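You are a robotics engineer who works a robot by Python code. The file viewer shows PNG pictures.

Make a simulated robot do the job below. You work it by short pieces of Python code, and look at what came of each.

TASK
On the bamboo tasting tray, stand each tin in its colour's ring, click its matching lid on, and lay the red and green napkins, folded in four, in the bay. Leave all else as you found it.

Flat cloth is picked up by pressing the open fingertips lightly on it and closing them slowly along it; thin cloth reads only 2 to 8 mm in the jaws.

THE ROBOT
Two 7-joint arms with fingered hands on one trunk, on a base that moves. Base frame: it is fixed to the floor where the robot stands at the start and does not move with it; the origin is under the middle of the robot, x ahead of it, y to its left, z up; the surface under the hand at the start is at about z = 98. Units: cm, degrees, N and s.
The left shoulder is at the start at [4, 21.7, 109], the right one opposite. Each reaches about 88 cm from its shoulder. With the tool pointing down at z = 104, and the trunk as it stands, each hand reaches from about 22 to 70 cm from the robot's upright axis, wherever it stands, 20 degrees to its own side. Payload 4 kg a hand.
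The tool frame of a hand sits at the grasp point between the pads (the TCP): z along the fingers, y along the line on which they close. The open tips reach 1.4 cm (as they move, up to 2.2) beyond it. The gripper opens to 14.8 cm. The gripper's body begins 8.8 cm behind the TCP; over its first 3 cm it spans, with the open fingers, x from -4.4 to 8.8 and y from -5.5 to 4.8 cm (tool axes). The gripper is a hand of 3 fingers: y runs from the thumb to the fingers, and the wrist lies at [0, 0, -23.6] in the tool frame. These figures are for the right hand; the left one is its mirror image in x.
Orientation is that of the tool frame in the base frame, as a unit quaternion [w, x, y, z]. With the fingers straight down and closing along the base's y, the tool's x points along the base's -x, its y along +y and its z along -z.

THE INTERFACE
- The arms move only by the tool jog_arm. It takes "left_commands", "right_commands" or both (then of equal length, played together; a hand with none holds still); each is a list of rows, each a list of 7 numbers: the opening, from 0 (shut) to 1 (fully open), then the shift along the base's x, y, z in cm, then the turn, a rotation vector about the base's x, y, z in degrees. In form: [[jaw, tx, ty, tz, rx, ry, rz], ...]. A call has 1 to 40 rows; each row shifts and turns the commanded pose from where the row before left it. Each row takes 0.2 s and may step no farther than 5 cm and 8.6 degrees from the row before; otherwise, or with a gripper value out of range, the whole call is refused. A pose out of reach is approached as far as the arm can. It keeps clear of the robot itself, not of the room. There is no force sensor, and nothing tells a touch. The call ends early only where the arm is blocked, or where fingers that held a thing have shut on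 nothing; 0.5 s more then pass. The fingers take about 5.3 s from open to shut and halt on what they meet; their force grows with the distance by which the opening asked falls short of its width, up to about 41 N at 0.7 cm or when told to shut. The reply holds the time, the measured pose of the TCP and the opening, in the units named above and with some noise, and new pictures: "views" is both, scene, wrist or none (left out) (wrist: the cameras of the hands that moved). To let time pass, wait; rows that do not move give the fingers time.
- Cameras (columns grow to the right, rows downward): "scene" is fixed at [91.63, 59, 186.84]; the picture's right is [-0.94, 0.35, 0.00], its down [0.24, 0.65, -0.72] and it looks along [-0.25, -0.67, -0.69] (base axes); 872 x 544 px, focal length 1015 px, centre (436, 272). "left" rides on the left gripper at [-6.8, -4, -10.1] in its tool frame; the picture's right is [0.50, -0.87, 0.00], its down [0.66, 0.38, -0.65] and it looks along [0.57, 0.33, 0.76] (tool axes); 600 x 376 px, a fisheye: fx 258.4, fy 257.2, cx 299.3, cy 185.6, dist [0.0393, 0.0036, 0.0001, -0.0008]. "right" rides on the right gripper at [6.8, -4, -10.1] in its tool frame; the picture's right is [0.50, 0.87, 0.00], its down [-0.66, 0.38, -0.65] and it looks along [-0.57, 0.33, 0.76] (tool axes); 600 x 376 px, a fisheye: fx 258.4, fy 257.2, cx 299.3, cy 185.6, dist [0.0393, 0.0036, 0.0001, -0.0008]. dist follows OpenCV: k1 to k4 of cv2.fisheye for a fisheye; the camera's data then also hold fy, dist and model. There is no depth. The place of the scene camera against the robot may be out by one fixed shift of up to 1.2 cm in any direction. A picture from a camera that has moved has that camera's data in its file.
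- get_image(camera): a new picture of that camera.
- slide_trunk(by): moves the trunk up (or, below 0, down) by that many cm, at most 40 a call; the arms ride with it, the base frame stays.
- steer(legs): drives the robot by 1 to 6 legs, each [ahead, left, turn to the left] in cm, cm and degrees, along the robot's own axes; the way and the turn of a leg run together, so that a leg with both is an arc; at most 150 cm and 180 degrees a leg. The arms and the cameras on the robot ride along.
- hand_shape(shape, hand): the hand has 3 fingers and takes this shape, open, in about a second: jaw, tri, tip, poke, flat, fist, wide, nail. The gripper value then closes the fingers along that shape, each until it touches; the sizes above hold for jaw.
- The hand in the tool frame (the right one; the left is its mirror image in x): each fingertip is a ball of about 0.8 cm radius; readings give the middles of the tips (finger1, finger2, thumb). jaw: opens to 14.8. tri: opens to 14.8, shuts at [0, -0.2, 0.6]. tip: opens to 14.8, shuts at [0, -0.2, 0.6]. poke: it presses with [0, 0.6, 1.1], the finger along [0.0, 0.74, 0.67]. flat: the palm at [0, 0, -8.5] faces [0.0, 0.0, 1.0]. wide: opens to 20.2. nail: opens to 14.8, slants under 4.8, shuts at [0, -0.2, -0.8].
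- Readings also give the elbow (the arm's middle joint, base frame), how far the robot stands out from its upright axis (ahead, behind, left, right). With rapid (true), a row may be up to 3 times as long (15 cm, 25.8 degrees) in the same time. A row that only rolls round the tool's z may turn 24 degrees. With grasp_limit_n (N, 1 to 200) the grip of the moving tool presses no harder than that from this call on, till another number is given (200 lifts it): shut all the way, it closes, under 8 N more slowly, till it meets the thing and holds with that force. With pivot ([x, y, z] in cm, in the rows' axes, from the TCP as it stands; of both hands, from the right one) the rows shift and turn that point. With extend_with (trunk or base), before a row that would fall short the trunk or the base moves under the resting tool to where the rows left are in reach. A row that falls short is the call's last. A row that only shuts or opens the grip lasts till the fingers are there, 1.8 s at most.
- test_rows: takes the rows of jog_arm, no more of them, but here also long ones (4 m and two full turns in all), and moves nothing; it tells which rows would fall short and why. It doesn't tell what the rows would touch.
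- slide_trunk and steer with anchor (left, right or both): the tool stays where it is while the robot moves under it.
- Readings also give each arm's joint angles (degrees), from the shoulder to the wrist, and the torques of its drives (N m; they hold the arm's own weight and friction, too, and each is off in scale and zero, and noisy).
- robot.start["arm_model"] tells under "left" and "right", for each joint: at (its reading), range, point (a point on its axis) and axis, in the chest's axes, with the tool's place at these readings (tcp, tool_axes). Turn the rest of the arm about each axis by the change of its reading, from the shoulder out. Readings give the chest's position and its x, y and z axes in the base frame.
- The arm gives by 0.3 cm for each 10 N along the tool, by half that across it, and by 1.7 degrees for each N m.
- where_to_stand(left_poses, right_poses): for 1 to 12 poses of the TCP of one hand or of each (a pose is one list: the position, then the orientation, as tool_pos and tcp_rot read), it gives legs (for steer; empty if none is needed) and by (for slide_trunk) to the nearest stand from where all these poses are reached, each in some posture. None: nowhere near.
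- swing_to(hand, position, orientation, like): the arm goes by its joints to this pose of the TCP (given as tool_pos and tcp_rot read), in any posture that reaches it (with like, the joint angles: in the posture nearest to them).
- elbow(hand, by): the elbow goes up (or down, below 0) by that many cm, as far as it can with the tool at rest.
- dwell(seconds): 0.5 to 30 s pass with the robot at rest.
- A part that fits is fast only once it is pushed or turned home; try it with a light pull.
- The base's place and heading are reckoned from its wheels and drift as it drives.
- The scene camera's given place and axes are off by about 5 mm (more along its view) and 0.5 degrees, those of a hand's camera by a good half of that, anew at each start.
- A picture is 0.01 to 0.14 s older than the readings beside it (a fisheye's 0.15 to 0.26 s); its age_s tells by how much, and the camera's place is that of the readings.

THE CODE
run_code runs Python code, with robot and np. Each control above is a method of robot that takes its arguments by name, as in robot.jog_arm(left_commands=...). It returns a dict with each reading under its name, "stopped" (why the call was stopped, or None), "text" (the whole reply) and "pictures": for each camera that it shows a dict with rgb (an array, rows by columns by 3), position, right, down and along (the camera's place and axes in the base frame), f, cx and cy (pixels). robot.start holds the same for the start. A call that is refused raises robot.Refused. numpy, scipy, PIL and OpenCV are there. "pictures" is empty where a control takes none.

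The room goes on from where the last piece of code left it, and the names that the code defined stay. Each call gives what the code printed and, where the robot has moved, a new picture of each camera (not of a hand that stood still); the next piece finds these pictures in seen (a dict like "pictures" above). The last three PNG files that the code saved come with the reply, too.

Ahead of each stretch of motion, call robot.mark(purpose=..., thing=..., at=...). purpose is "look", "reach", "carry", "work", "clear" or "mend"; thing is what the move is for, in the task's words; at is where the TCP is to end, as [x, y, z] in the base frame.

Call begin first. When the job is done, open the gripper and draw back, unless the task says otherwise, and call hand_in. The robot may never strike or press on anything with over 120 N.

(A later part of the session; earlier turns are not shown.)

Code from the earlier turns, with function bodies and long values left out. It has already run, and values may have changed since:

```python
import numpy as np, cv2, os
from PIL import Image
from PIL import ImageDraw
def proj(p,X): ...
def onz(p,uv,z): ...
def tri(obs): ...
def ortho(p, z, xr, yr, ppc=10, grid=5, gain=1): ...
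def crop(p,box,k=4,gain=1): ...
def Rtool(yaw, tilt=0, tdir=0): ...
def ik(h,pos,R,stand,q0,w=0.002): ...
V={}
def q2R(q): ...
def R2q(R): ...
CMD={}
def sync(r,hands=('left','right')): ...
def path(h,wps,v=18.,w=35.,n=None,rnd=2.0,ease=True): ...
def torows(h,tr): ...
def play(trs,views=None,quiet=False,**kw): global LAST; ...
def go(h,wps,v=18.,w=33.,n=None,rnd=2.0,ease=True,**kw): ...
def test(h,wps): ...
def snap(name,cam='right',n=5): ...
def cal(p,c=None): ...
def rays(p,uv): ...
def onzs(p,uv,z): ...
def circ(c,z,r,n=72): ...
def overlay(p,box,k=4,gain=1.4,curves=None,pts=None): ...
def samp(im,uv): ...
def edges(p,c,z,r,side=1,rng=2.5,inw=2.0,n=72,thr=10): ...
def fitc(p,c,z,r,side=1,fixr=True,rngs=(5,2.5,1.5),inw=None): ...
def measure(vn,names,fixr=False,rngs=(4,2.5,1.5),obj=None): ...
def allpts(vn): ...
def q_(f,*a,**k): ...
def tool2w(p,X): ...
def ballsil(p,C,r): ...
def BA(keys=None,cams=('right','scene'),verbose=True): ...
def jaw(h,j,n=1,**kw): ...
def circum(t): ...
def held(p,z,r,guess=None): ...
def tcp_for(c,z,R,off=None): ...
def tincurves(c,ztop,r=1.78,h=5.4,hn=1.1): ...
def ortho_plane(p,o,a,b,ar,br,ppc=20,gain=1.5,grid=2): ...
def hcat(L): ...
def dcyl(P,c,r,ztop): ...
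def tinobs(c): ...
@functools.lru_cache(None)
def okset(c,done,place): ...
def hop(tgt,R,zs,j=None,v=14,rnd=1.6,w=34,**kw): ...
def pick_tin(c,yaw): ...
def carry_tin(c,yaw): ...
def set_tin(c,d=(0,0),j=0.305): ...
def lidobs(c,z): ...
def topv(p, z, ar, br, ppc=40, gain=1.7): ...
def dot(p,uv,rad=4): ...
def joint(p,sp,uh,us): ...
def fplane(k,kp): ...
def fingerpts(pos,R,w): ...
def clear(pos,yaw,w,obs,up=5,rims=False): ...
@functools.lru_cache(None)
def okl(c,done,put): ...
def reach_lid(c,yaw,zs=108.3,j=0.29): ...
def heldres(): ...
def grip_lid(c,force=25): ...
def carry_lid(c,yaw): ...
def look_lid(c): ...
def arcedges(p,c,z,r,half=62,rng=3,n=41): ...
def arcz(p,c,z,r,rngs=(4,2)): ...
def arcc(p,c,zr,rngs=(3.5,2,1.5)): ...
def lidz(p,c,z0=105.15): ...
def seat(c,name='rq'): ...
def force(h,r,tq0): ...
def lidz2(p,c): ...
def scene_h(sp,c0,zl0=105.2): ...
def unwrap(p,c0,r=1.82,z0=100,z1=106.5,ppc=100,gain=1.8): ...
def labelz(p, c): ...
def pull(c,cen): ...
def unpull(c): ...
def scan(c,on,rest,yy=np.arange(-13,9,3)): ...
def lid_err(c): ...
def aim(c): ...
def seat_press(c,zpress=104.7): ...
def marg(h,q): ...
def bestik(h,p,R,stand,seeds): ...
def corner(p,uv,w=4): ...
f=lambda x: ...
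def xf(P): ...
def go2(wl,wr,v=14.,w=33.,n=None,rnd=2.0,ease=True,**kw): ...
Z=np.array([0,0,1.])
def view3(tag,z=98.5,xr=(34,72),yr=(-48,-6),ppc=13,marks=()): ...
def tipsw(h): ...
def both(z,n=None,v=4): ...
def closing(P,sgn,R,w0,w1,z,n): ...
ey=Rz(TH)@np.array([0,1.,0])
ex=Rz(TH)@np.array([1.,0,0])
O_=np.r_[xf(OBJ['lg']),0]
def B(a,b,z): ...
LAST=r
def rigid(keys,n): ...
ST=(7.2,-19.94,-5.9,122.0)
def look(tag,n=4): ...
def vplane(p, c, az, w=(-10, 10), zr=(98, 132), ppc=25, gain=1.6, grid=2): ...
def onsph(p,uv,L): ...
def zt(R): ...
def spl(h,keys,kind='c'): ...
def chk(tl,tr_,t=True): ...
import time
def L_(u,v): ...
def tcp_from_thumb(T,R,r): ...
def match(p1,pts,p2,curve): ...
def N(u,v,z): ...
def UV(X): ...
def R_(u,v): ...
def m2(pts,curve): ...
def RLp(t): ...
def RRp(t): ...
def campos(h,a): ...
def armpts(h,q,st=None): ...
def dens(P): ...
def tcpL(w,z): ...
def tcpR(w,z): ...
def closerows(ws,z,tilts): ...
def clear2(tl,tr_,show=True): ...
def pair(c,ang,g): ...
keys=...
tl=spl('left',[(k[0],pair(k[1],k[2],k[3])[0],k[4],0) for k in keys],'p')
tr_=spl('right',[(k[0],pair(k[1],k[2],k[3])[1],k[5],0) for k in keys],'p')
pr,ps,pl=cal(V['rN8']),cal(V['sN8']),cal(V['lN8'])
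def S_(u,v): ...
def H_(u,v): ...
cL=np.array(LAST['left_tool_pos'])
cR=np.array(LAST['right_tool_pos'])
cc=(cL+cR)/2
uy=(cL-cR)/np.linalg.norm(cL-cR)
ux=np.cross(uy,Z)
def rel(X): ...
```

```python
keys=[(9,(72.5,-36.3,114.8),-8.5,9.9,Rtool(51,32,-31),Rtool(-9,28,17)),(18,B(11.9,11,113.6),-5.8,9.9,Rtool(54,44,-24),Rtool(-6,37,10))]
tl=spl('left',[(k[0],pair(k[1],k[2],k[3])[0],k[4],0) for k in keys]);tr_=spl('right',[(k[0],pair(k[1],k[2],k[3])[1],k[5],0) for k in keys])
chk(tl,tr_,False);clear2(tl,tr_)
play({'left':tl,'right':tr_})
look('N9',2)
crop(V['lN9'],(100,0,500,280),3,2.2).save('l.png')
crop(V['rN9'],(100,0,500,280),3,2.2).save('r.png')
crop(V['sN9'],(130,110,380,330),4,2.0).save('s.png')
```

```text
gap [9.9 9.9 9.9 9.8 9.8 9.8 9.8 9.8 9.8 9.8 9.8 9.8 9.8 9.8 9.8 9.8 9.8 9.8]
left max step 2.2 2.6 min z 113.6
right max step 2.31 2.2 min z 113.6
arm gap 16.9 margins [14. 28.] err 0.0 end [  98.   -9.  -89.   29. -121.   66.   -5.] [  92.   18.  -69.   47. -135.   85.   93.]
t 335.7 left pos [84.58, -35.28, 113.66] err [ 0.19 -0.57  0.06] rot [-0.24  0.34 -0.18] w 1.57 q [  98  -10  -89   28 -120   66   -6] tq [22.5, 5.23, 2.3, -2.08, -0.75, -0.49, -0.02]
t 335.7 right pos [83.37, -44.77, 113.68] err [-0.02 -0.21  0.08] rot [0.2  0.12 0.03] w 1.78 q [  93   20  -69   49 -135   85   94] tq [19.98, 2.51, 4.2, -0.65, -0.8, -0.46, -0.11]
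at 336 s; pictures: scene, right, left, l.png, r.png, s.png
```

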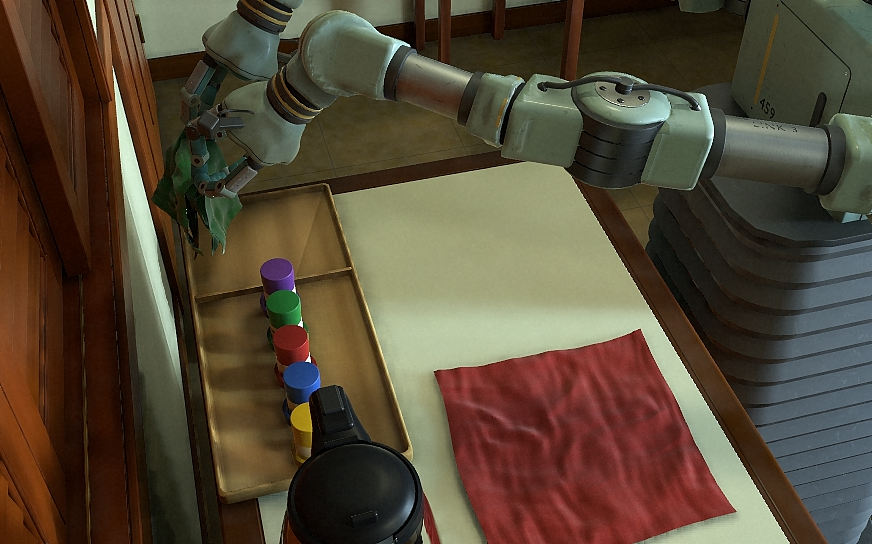

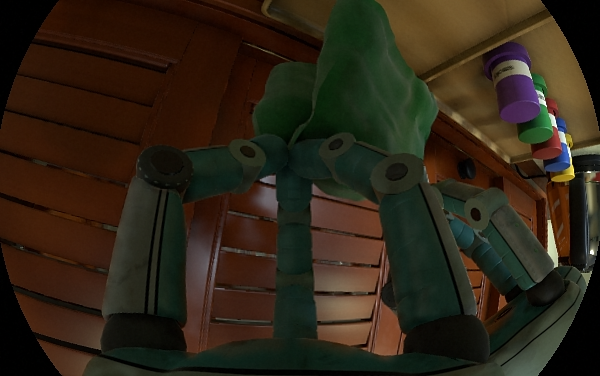

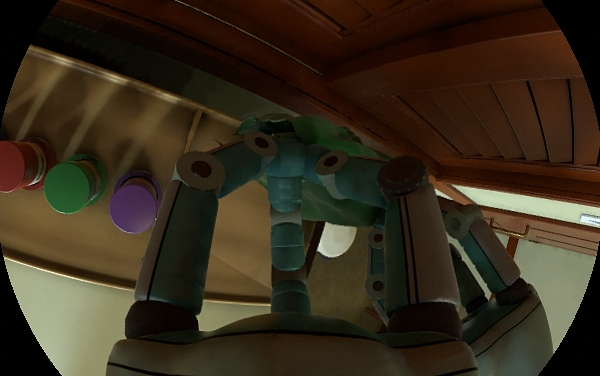

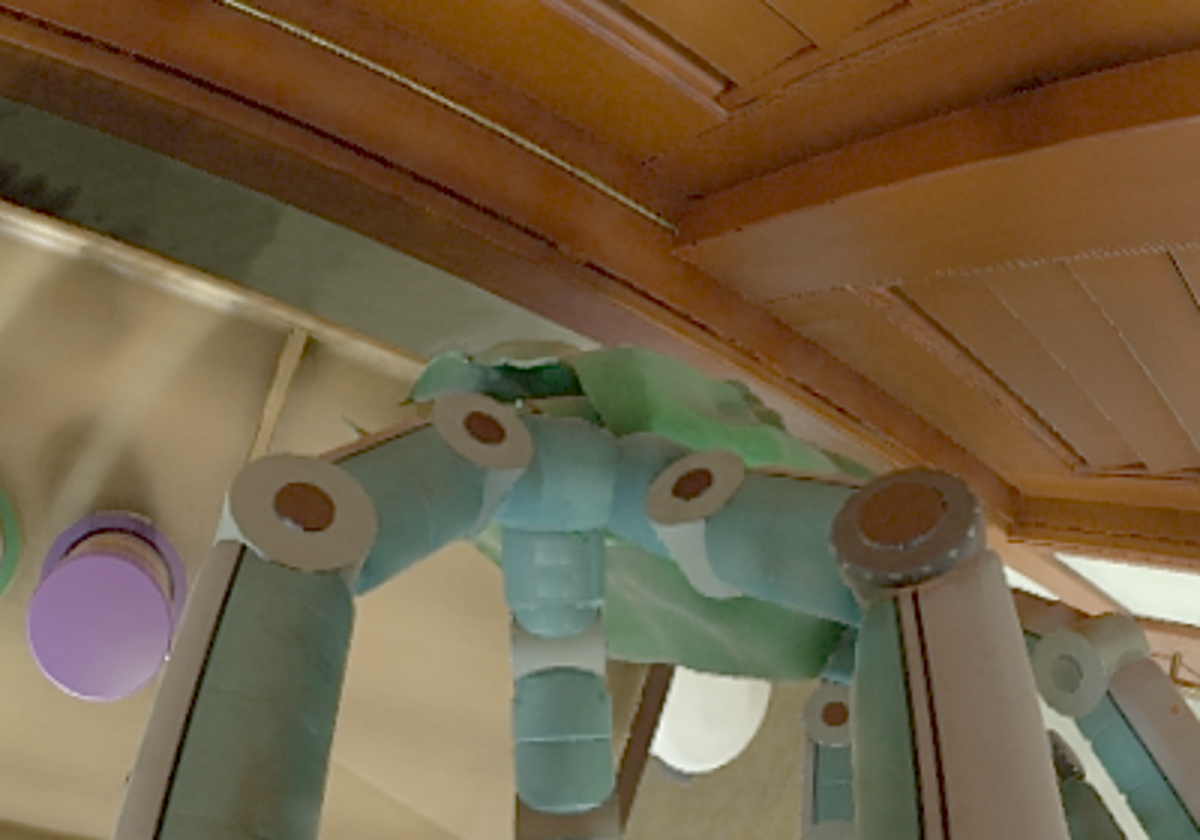

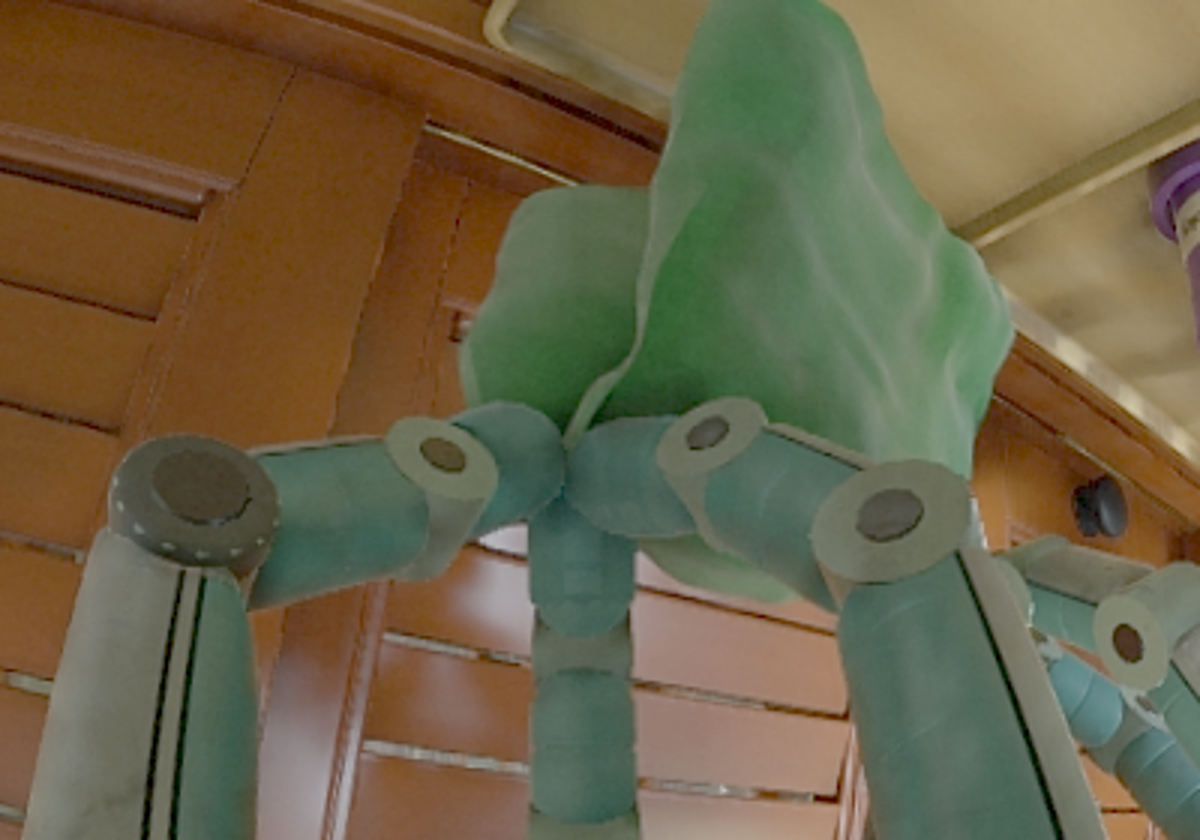

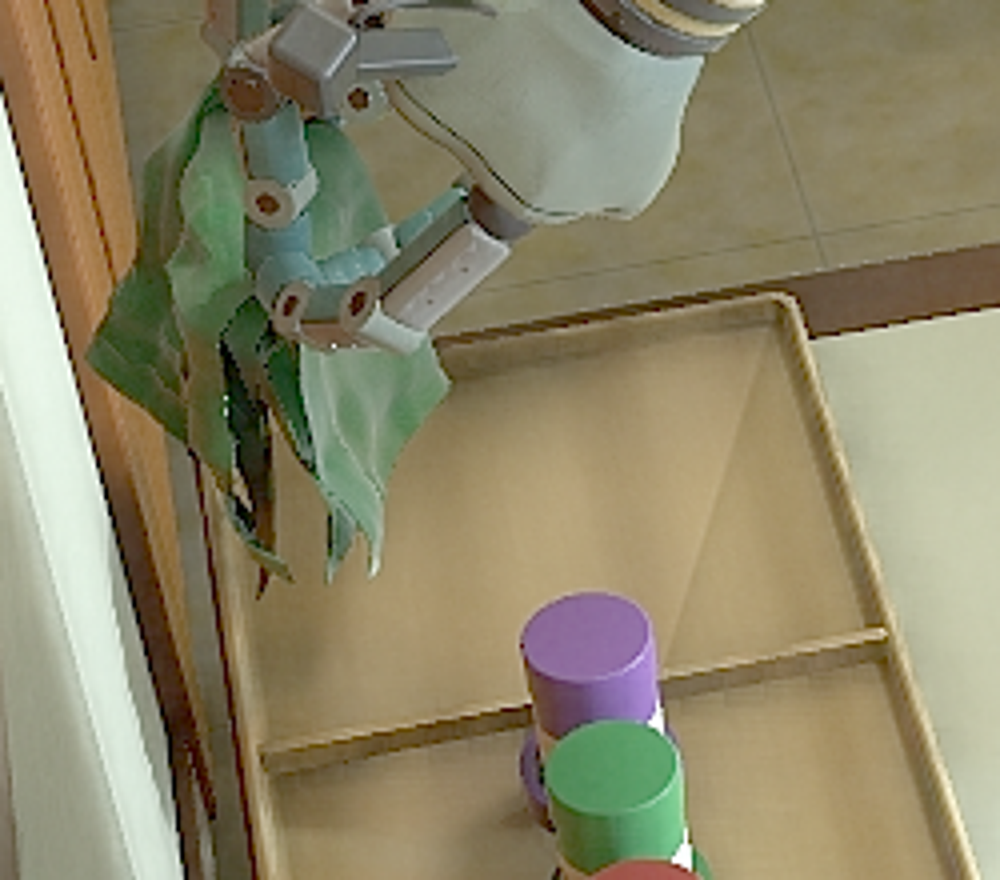

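```python
pr,ps,pl=cal(V['rN9']),cal(V['sN9']),cal(V['lN9'])
def S_(u,v): return np.array([130+u/4-0.5,110+v/4-0.5])
def AB(X): X=np.atleast_2d(X);d=X-np.r_[O_[:2],0];return np.c_[-d@ey,d@ex,X[:,2]].round(1)
for nm,uv,zs in [('near crease',(450,385),(101,102)),('near open',(372,577),(102.5,103.5,104.5)),('near open2',(330,585),(102,103)),('far open',(260,598),(101.5,102.5)),('far crease',(87,358),(102.5,103.5,104.5))]:
    print(nm,AB(np.array([onz(ps,S_(*uv),z) for z in zs])).tolist())
print(AB(tri([(ps,S_(372,577)),(pl,H_(343,415))])[0]),tri([(ps,S_(372,577)),(pl,H_(343,415))])[1],AB(tri([(ps,S_(330,585)),(pl,H_(343,415))])[0]),tri([(ps,S_(330,585)),(pl,H_(343,415))])[1])
print(AB(np.array([LAST['left_tool_pos'],LAST['right_tool_pos']])))
```

```text
near crease [[17.2, 8.0, 101.0], [15.9, 8.0, 102.0]]
near open [[7.0, 11.4, 102.5], [5.9, 11.4, 103.5], [4.7, 11.4, 104.5]]
near open2 [[7.5, 12.7, 102.0], [6.4, 12.6, 103.0]]
far open [[8.0, 14.8, 101.5], [6.9, 14.7, 102.5]]
far crease [[19.7, 19.1, 102.5], [18.4, 18.9, 103.5], [17.1, 18.8, 104.5]]
[[  4.6  11.9 104.7]] [np.float64(0.5712036526811599), np.float64(0.571203652681139)] [[  4.8  12.6 104.5]] [np.float64(0.03344381053556177), np.float64(0.033443810535574686)]
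[[  7.5  11.2 113.7]
 [ 17.1  11.  113.7]]
at 336 s; pictures: none, as the robot has not moved
```

```python
kl=[(5,B(7.0,12.1,111.0),Rtool(54,46,-24),0),(8,B(7.0,11.7,109.6),Rtool(54,45,-24),0),(12,B(7.0,9.4,108.6),Rtool(54,42,-25),0),(16,B(7.0,6.1,106.9),Rtool(54,38,-26),0),(20,B(7.0,3.1,104.3),Rtool(54,34,-28),0),(26,B(7.0,0.7,101.4),Rtool(54,30,-30),0)]
kr=[(5,B(16.7,13.6,112.6),Rtool(-6,41,9),0),(8,B(16.7,12.9,111.4),Rtool(-6,40,9),0),(12,B(16.7,9.8,110.4),Rtool(-6,37,10),0),(16,B(16.7,6.0,108.3),Rtool(-6,34,11),0),(20,B(16.8,2.9,105.1),Rtool(-6,30,13),0),(26,B(16.8,0.6,101.6),Rtool(-6,27,15),0)]
tl=spl('left',kl,'p');tr_=spl('right',kr,'p')
chk(tl,tr_,False);g=clear2(tl,tr_)
t_=robot.test_rows(left_commands=torows('left',tl),right_commands=torows('right',tr_))['text'];print(t_[:200])
assert t_.startswith('every') and g>13.5
play({'left':tl,'right':tr_})
look('N10',3)
crop(V['lN10'],(100,0,500,280),3,2.2).save('l.png')
crop(V['rN10'],(100,0,500,280),3,2.2).save('r.png')
crop(V['sN10'],(150,140,380,330),5,2.0).save('s.png')
```

```text
gap [9.8 9.7 9.7 9.8 9.8 9.8 9.8 9.8 9.8 9.8 9.8 9.8 9.7 9.7 9.7 9.7 9.7 9.7 9.7 9.7 9.7 9.7 9.7 9.7 9.7 9.7]
left max step 1.07 1.1 min z 101.4
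right max step 1.2 1.2 min z 101.6
arm gap 16.4 margins [14. 26.] err 0.0 end [  92.    3.  -95.   62. -125.   74.   14.] [  81.   31.  -73.   79. -138.   91.  109.]
every row is in reach
left fingertips at the last pose, as now bent (base frame): [[74.7, -33.4, 101.8], [73.7, -33.4, 101.3], [74.8, -34.5, 101.8]]
right fingertips at the last pose, as now bent (bas
t 341.6 left pos [74.05, -34.13, 101.47] err [-0.09 -0.41  0.07] rot [-0.15 -0.22 -0.02] w 1.57 q [  93    2  -94   64 -126   75   15] tq [21.41, 4.19, 3.8, -1.94, -0.63, 0.21, -0.01]
t 341.6 right pos [72.99, -43.65, 101.7] err [-0.06 -0.19  0.1 ] rot [-0.04 -0.01  0.1 ] w 1.78 q [  82   32  -73   80 -138   92  109] tq [17.83, 4.32, 5.65, -0.44, -0.73, 0.06, -0.15]
at 342 s; pictures: scene, right, left, l.png, r.png, s.png
```

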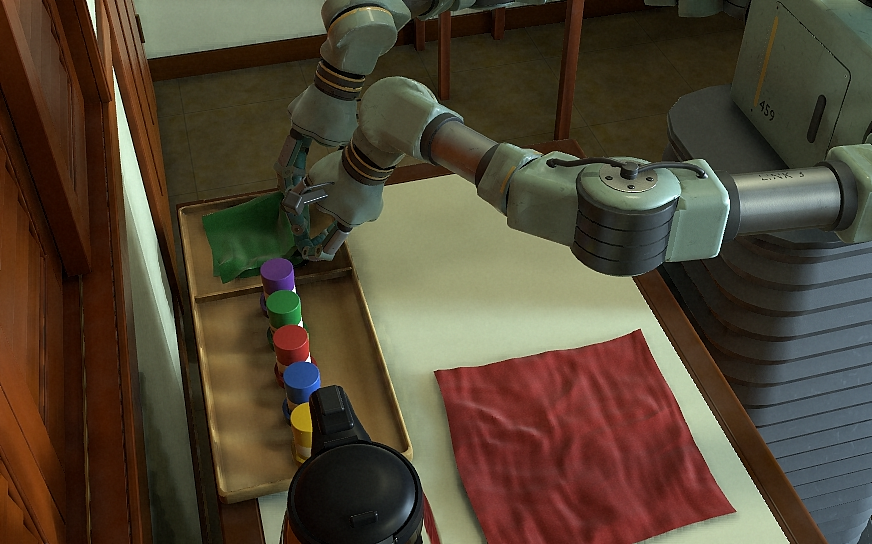

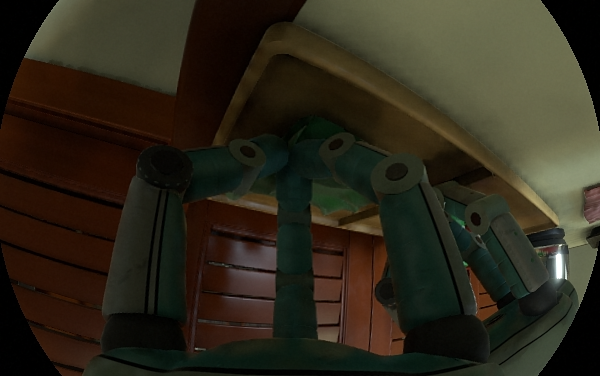

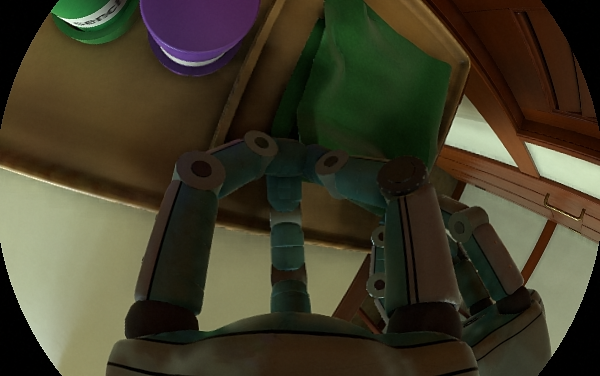

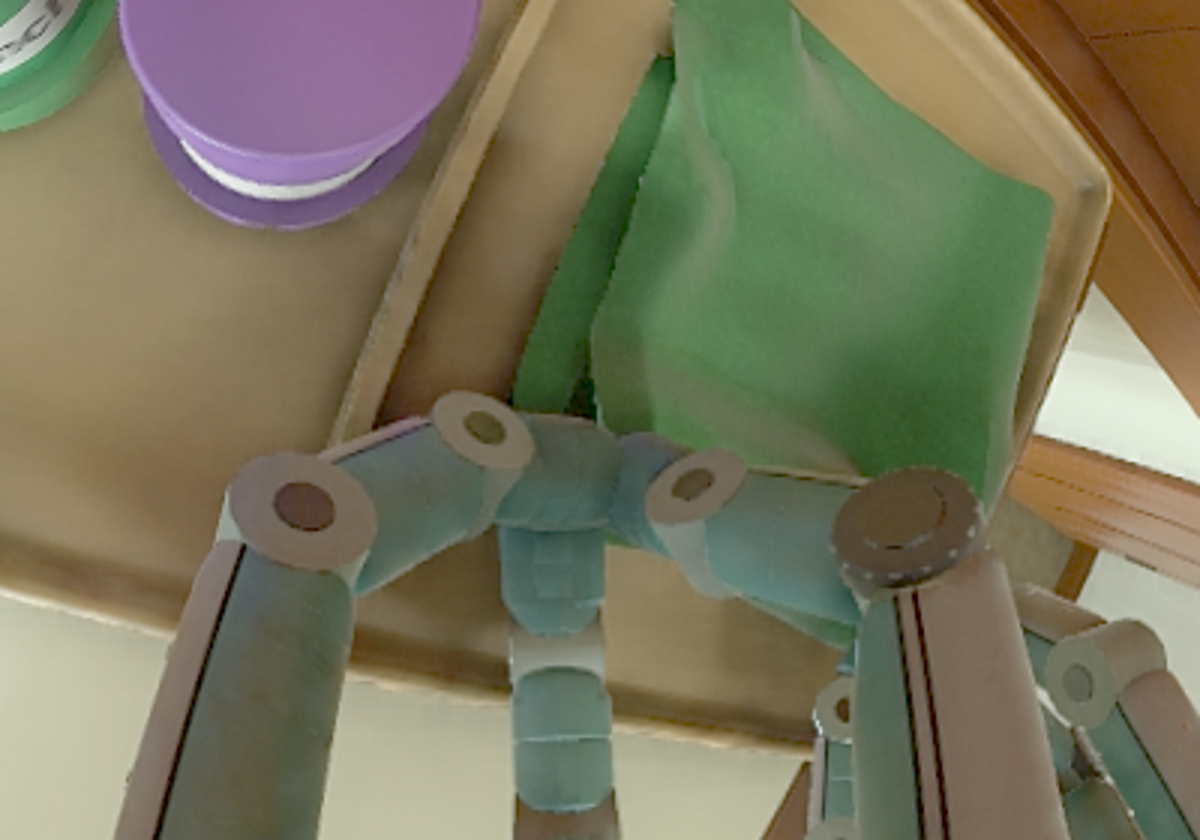

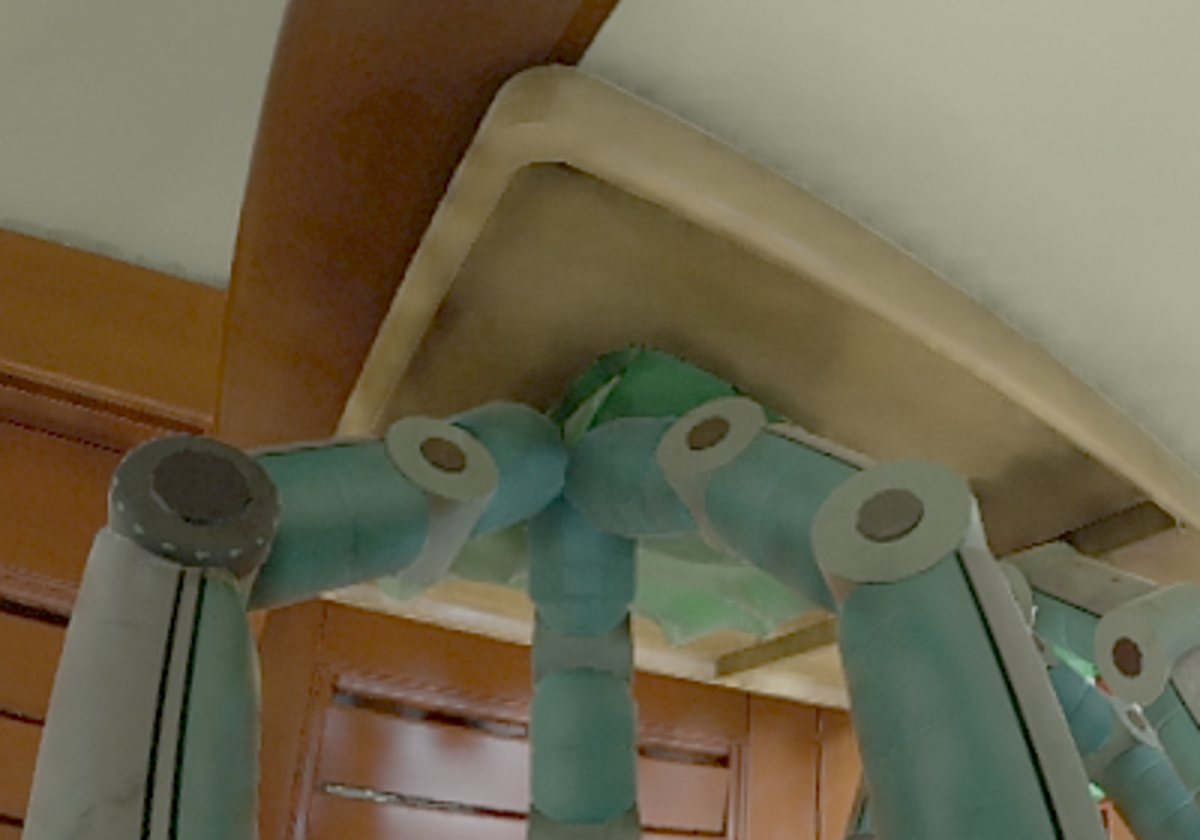

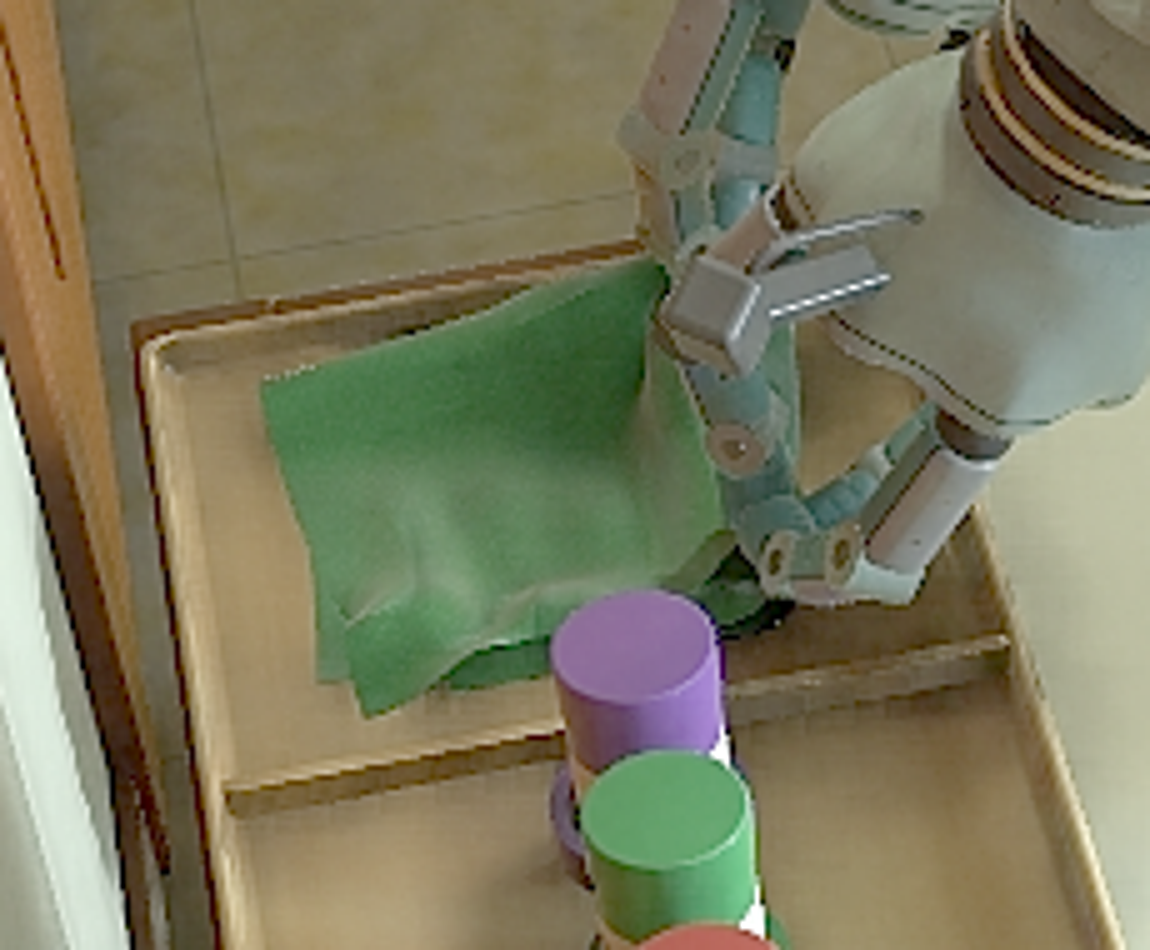

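```python
def bayview(p,z,ppc=24,gain=1.8,ar=(-3,23),br=(-7,19)):
    As=np.arange(ar[0],ar[1],1/ppc);Bs=np.arange(br[1],br[0],-1/ppc);AA,BB=np.meshgrid(As,Bs)
    P=np.r_[O_[:2],0]-AA[...,None]*ey+BB[...,None]*ex+z*Z
    uv=proj(p,P).astype(np.float32);o=cv2.remap(p['rgb'],uv[...,0],uv[...,1],cv2.INTER_CUBIC)
    I=Image.fromarray(np.clip(255*(o/255.)**(1/gain),0,255).astype(np.uint8));D=ImageDraw.Draw(I,'RGBA')
    D.rectangle([(3.5-ar[0])*ppc,(br[1]-15.4)*ppc,(19.6-ar[0])*ppc,(br[1]+3.3)*ppc],outline=(0,255,255,160))
    for a in range(0,22,2): D.text(((a-ar[0])*ppc-3,2),str(a),fill=(0,255,255));D.line([((a-ar[0])*ppc,12),((a-ar[0])*ppc,20)],fill=(0,255,255))
    for b in range(-6,18,2): D.text((2,(br[1]-b)*ppc-5),str(b),fill=(0,255,255));D.line([(16,(br[1]-b)*ppc),(24,(br[1]-b)*ppc)],fill=(0,255,255))
    return I
hcat([bayview(cal(V['sN10']),99.6),bayview(cal(V['lN10']),99.3)]).save('o.png')
```

```text
at 342 s; pictures: o.png
```

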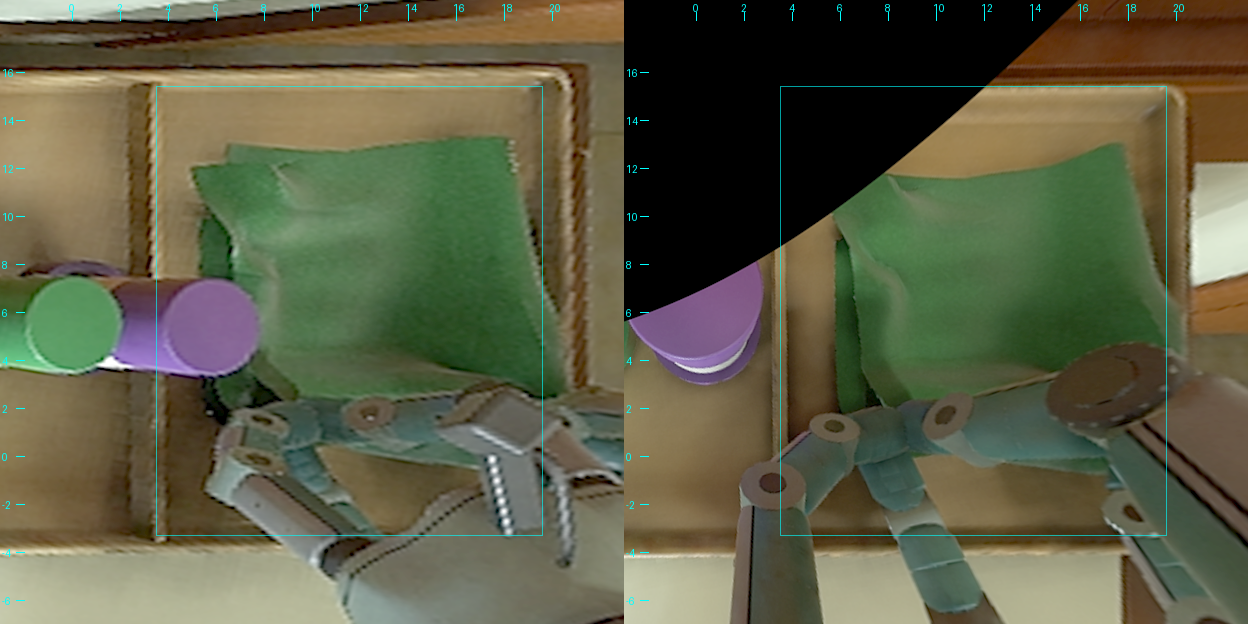

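```python
def pairchk(pl_,Rl_,pr_,Rr_):
    a,e1=ik('left',np.array(pl_,float),Rl_,ST,np.array([100,20,-90,100,-112,100,20.]));b,e2=ik('right',np.array(pr_,float),Rr_,ST,np.array([85,25,-75,100,-130,120,100.]))
    A1,A2=armpts('left',a),armpts('right',b)
    print(a.round(),round(e1,2),marg('left',a).round(),b.round(),round(e2,2),marg('right',b).round(),'gap',np.linalg.norm(dens(A1)[:,None]-dens(A2)[None],axis=-1).min().round(1),'elbows',A1[3].round(),A2[3].round())
print('left far/right near')
for y,z in ((0,99.5),(0,112),(-8,112),(-14,104),(-20,101)):
    pairchk((66+0.1*y,1+y,z),Rtool(84),(44.5+0.1*y,3.2+y,z),Rtool(24))
print('left/right edges');pairchk((56.5,14,99.5),Rtool(54),(54,-8.3,99.5),Rtool(-6))
ortho(cal(V['sN10']),98.4,(36,80),(-18,24),20,gain=1.6).save('o.png')
```

```text
left far/right near
[  97.   40. -101.   83. -115.  102.   10.] 0.0 46.0 [  91.  -21.  -90.   79. -120.  100.  130.] 2.98 2.0 gap 17.7 elbows [ 45.  19. 125.] [ 44. -29. 123.]
[ 111.   38. -103.   77. -112.  115.   -0.] 0.0 44.0 [113. -21. -90.  74. -97.  98. 125.] 2.92 2.0 gap 16.9 elbows [ 44.  18. 133.] [ 41. -29. 135.]
[ 110.   29. -100.   78. -111.  115.    9.] 0.0 47.0 [  99.  -17.  -74.   83. -129.  130.  115.] 0.0 6.0 gap 15.9 elbows [ 46.  13. 133.] [ 44. -32. 129.]
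[ 100.   24.  -98.   80. -114.  107.   21.] 0.0 47.0 [  88.   -7.  -78.  100. -135.  128.  122.] 0.0 16.0 gap 17.8 elbows [ 49.  10. 128.] [ 46. -38. 122.]
[  97.   16.  -97.   76. -115.  104.   27.] 0.0 39.0 [  84.    2.  -79.  111. -137.  128.  123.] 0.0 25.0 gap 18.7 elbows [ 50.   5. 126.] [ 45. -44. 119.]
left/right edges
[ 103.   65. -106.  104. -118.  102.  -24.] 0.0 40.0 [  84.  -13.  -79.   71. -142.  123.  130.] 0.0 10.0 gap 22.4 elbows [ 35.  31. 125.] [ 45. -34. 119.]
at 342 s; pictures: o.png
```

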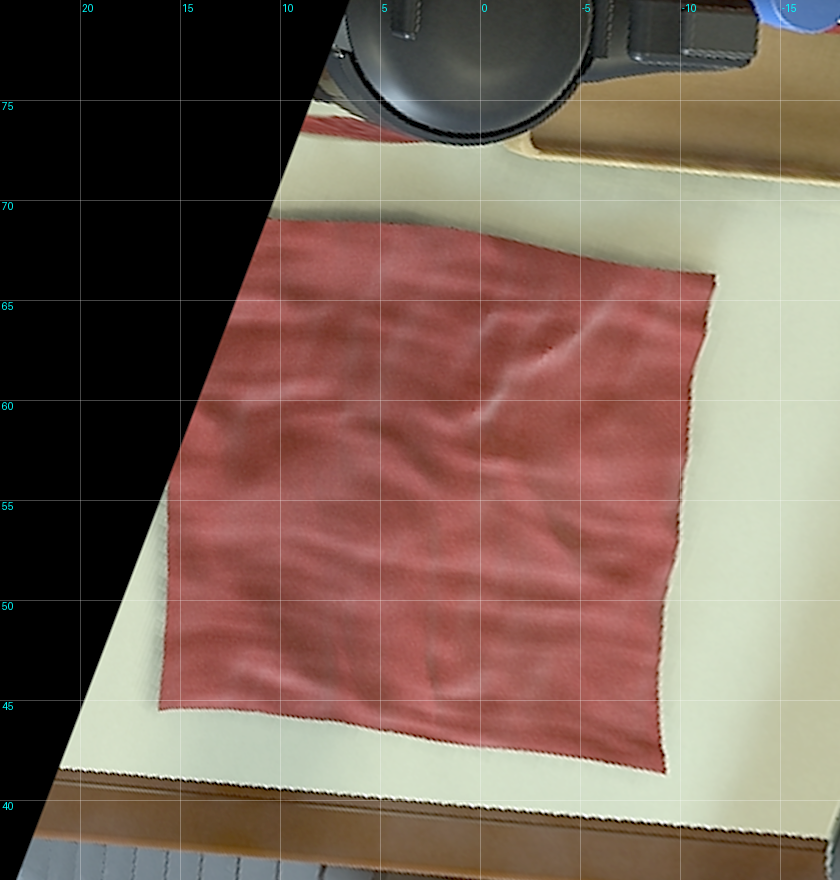

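```python
pL,pR=CMD['left'][0].copy(),CMD['right'][0].copy();RL=CMD['left'][1];RR=CMD['right'][1]
tl=spl('left',[(1,pL,RL,1.6/14.8),(6,pL-0.5*ex+0.2*Z,RL,3.4/14.8),(12,pL-3.5*ex+5.5*Z+0.5*ey,Rtool(54,24,-30),4.2/14.8)],'p')
tr_=spl('right',[(1,pR,RR,1.6/14.8),(6,pR-0.5*ex+0.3*Z,RR,3.4/14.8),(12,pR-3.5*ex+5.5*Z-0.5*ey,Rtool(-6,22,15),4.2/14.8)],'p')
robot.mark(purpose="clear",thing="green napkin",at=tl[-1][0].tolist())
play({'left':tl,'right':tr_})
look('N11',3)
hcat([bayview(cal(V['sN11']),99.6),bayview(cal(V['lN11']),99.6),bayview(cal(V['rN11']),99.6)]).save('o.png')
crop(V['sN11'],(150,140,380,330),5,2.0).save('s.png')
```

```text
t 345.8 left pos [70.67, -33.2, 107.03] err [-0.04 -0.33  0.13] rot [ 0.19 -0.    0.  ] w 4.06 q [ 100    3  -94   66 -120   85   11] tq [21.38, 1.77, 4.38, -1.12, -0.33, -0.36, -0.02]
t 345.8 right pos [69.44, -43.81, 107.2] err [-0.08 -0.21  0.1 ] rot [ 0.03  0.16 -0.06] w 4.2 q [  90   34  -75   84 -135  103  107] tq [18.46, 0.12, 6.36, -0.39, -0.09, -0.12, -0.04]
at 346 s; pictures: scene, right, left, o.png, s.png
```

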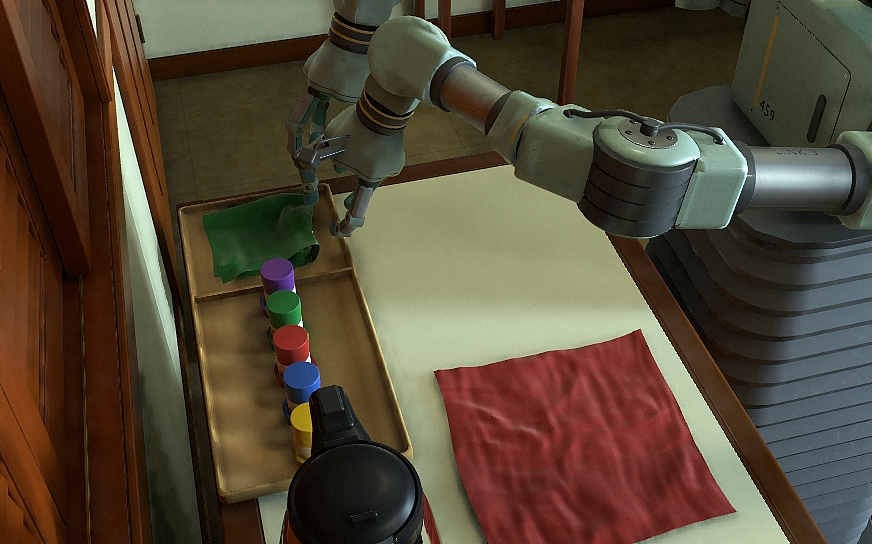

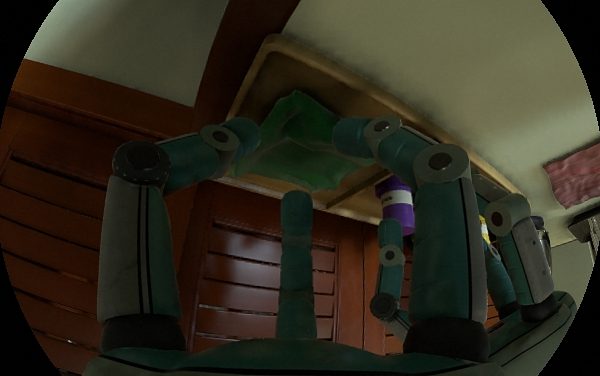

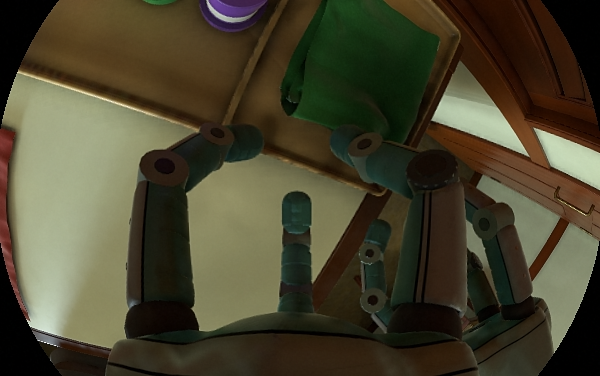

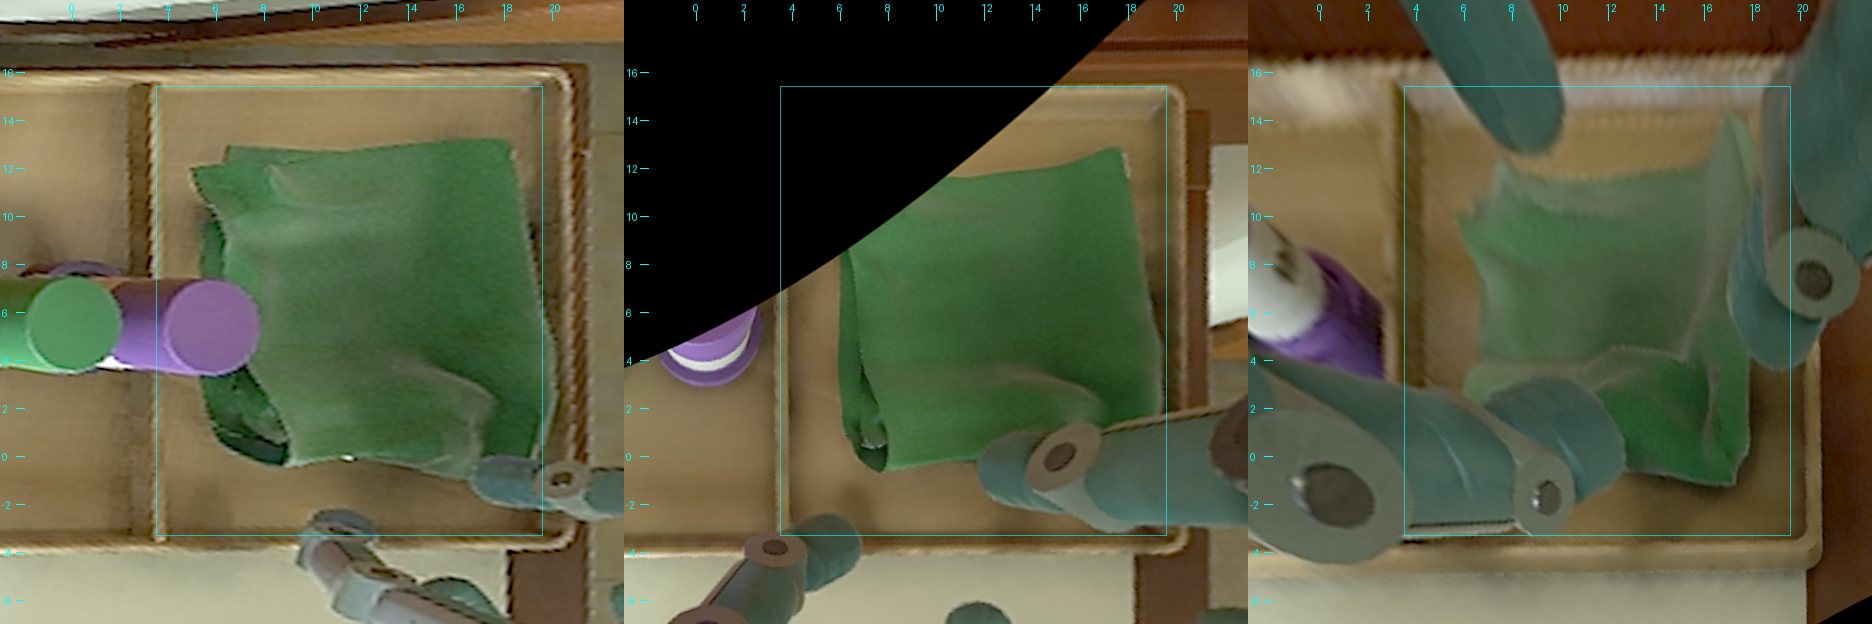

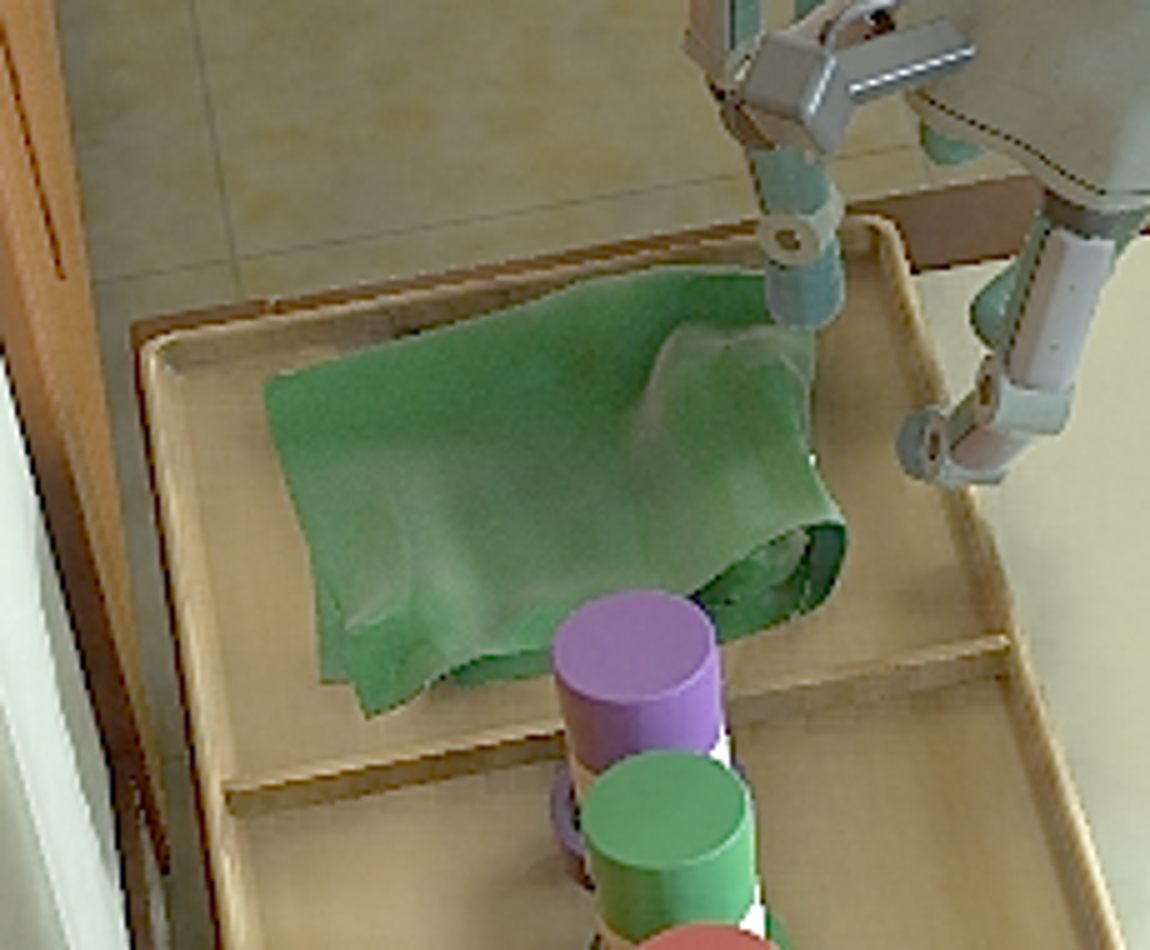

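```python
L=[]
for k in ('rM6','rN7','rM7'):
    L.append(ortho(cal(V[k]),99,(36,84),(0,48),11,gain=1.8))
hcat(L).save('o.png')
print([k for k in V.keys()][:80])
```

```text
['r1', 's1', 'r2', 's2', 'l2', 'r3', 's3', 'r4', 's4', 'r5', 's5', 'r6', 'r7', 's7', 'r8', 's8', 'r9', 'rpb', 'rgb', 'rhb', 'shb', 'rsb', 'rpg', 'rgg', 'rhg', 'shg', 'rsg', 'rpy', 'rgy', 'rhy', 'shy', 'rsy', 'rpp', 'rgp', 'rhp', 'shp', 'rsp', 's10', 'rlg', 'slg', 'rmg', 'rng', 'sng', 'rog', 'sog', 'rqg', 'sqg', 'rtg', 'sx', 'rx', 'rx2', 'sx2', 'rx3', 'sx3', 'rug', 'sug', 'rvg', 'svg', 'rwg', 'rly', 'sly', 'rmy', 'rny', 'sny', 'roy', 'soy', 'rqy', 'rty', 'rxy', 'ryy', 'ruy', 'suy', 'rvy', 'svy', 'rwy', 'rlp', 'slp', 'rmp', 'rnp', 'snp']
at 346 s; pictures: o.png
```

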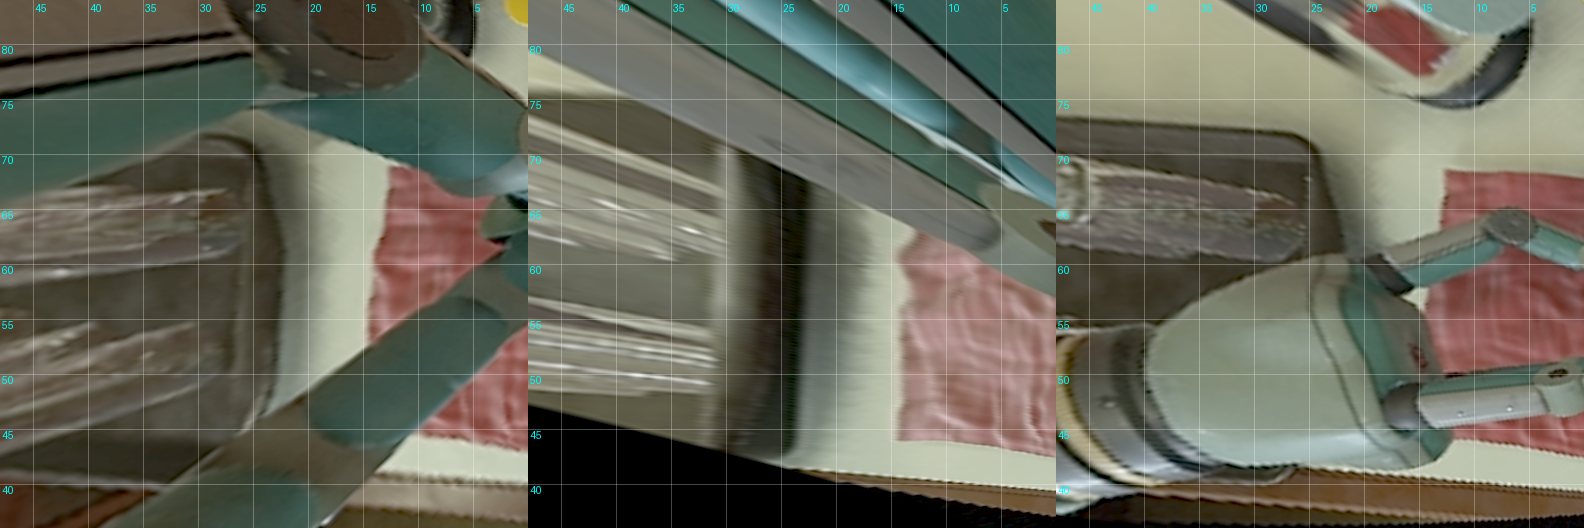

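```python
W0=5.0
ML=np.array([56.6,15.5,0]);MR=np.array([53.85,-9.9,0])
tl=spl('left',[(8,(62,-12,109),Rtool(54,12,-30),W0/14.8),(18,ML+103.3*Z,Rtool(53.4),W0/14.8)])
tr_=spl('right',[(8,(61,-30,108.5),Rtool(-6,12,15),W0/14.8),(18,MR+103.3*Z,Rtool(-6.6),W0/14.8)])
chk(tl,tr_,False);g=clear2(tl,tr_)
t_=robot.test_rows(left_commands=torows('left',tl),right_commands=torows('right',tr_))['text'];print(t_[:200])
assert t_.startswith('every') and g>13.5
robot.mark(purpose="reach",thing="red napkin",at=(ML+99.4*Z).tolist())
play({'left':tl,'right':tr_})
look('R1',4)
view3('R1',98.5,(38,72),(-16,22),15,marks=[ML,MR]).save('o.png')
```

```text
gap [10.9 11.4 12.1 13.1 14.2 15.4 16.7 18.  19.2 20.4 21.5 22.5 23.3 24.1 24.7 25.2 25.4 25.5]
left max step 4.19 2.1 min z 103.3
right max step 3.1 1.8 min z 103.3
arm gap 16.3 margins [27. 13.] err 0.0 end [ 113.   65. -112.  102. -114.  105.  -29.] [  90.  -10.  -81.   74. -134.  122.  133.]
every row is in reach
left fingertips at the last pose, as now bent (base frame): [[56.9, 18.1, 102.8], [53.8, 14.1, 102.8], [58.8, 13.6, 102.8]]
right fingertips at the last pose, as now bent (base f
t 350.6 left pos [56.52, 15.23, 103.38] err [-0.08 -0.27  0.08] rot [-0.31 -0.15  0.09] w 4.87 q [ 112   65 -111  103 -115  106  -28] tq [12.76, -7.04, 4.97, -0.24, -0.13, -0.14, 0.06]
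t 350.6 right pos [53.74, -9.94, 103.39] err [-0.11 -0.04  0.09] rot [-0.24 -0.1   0.06] w 5.08 q [  90   -9  -80   76 -135  123  133] tq [16.7, 0.63, 6.19, -0.55, 0.15, 0.1, -0.09]
at 351 s; pictures: scene, right, left, o.png
```

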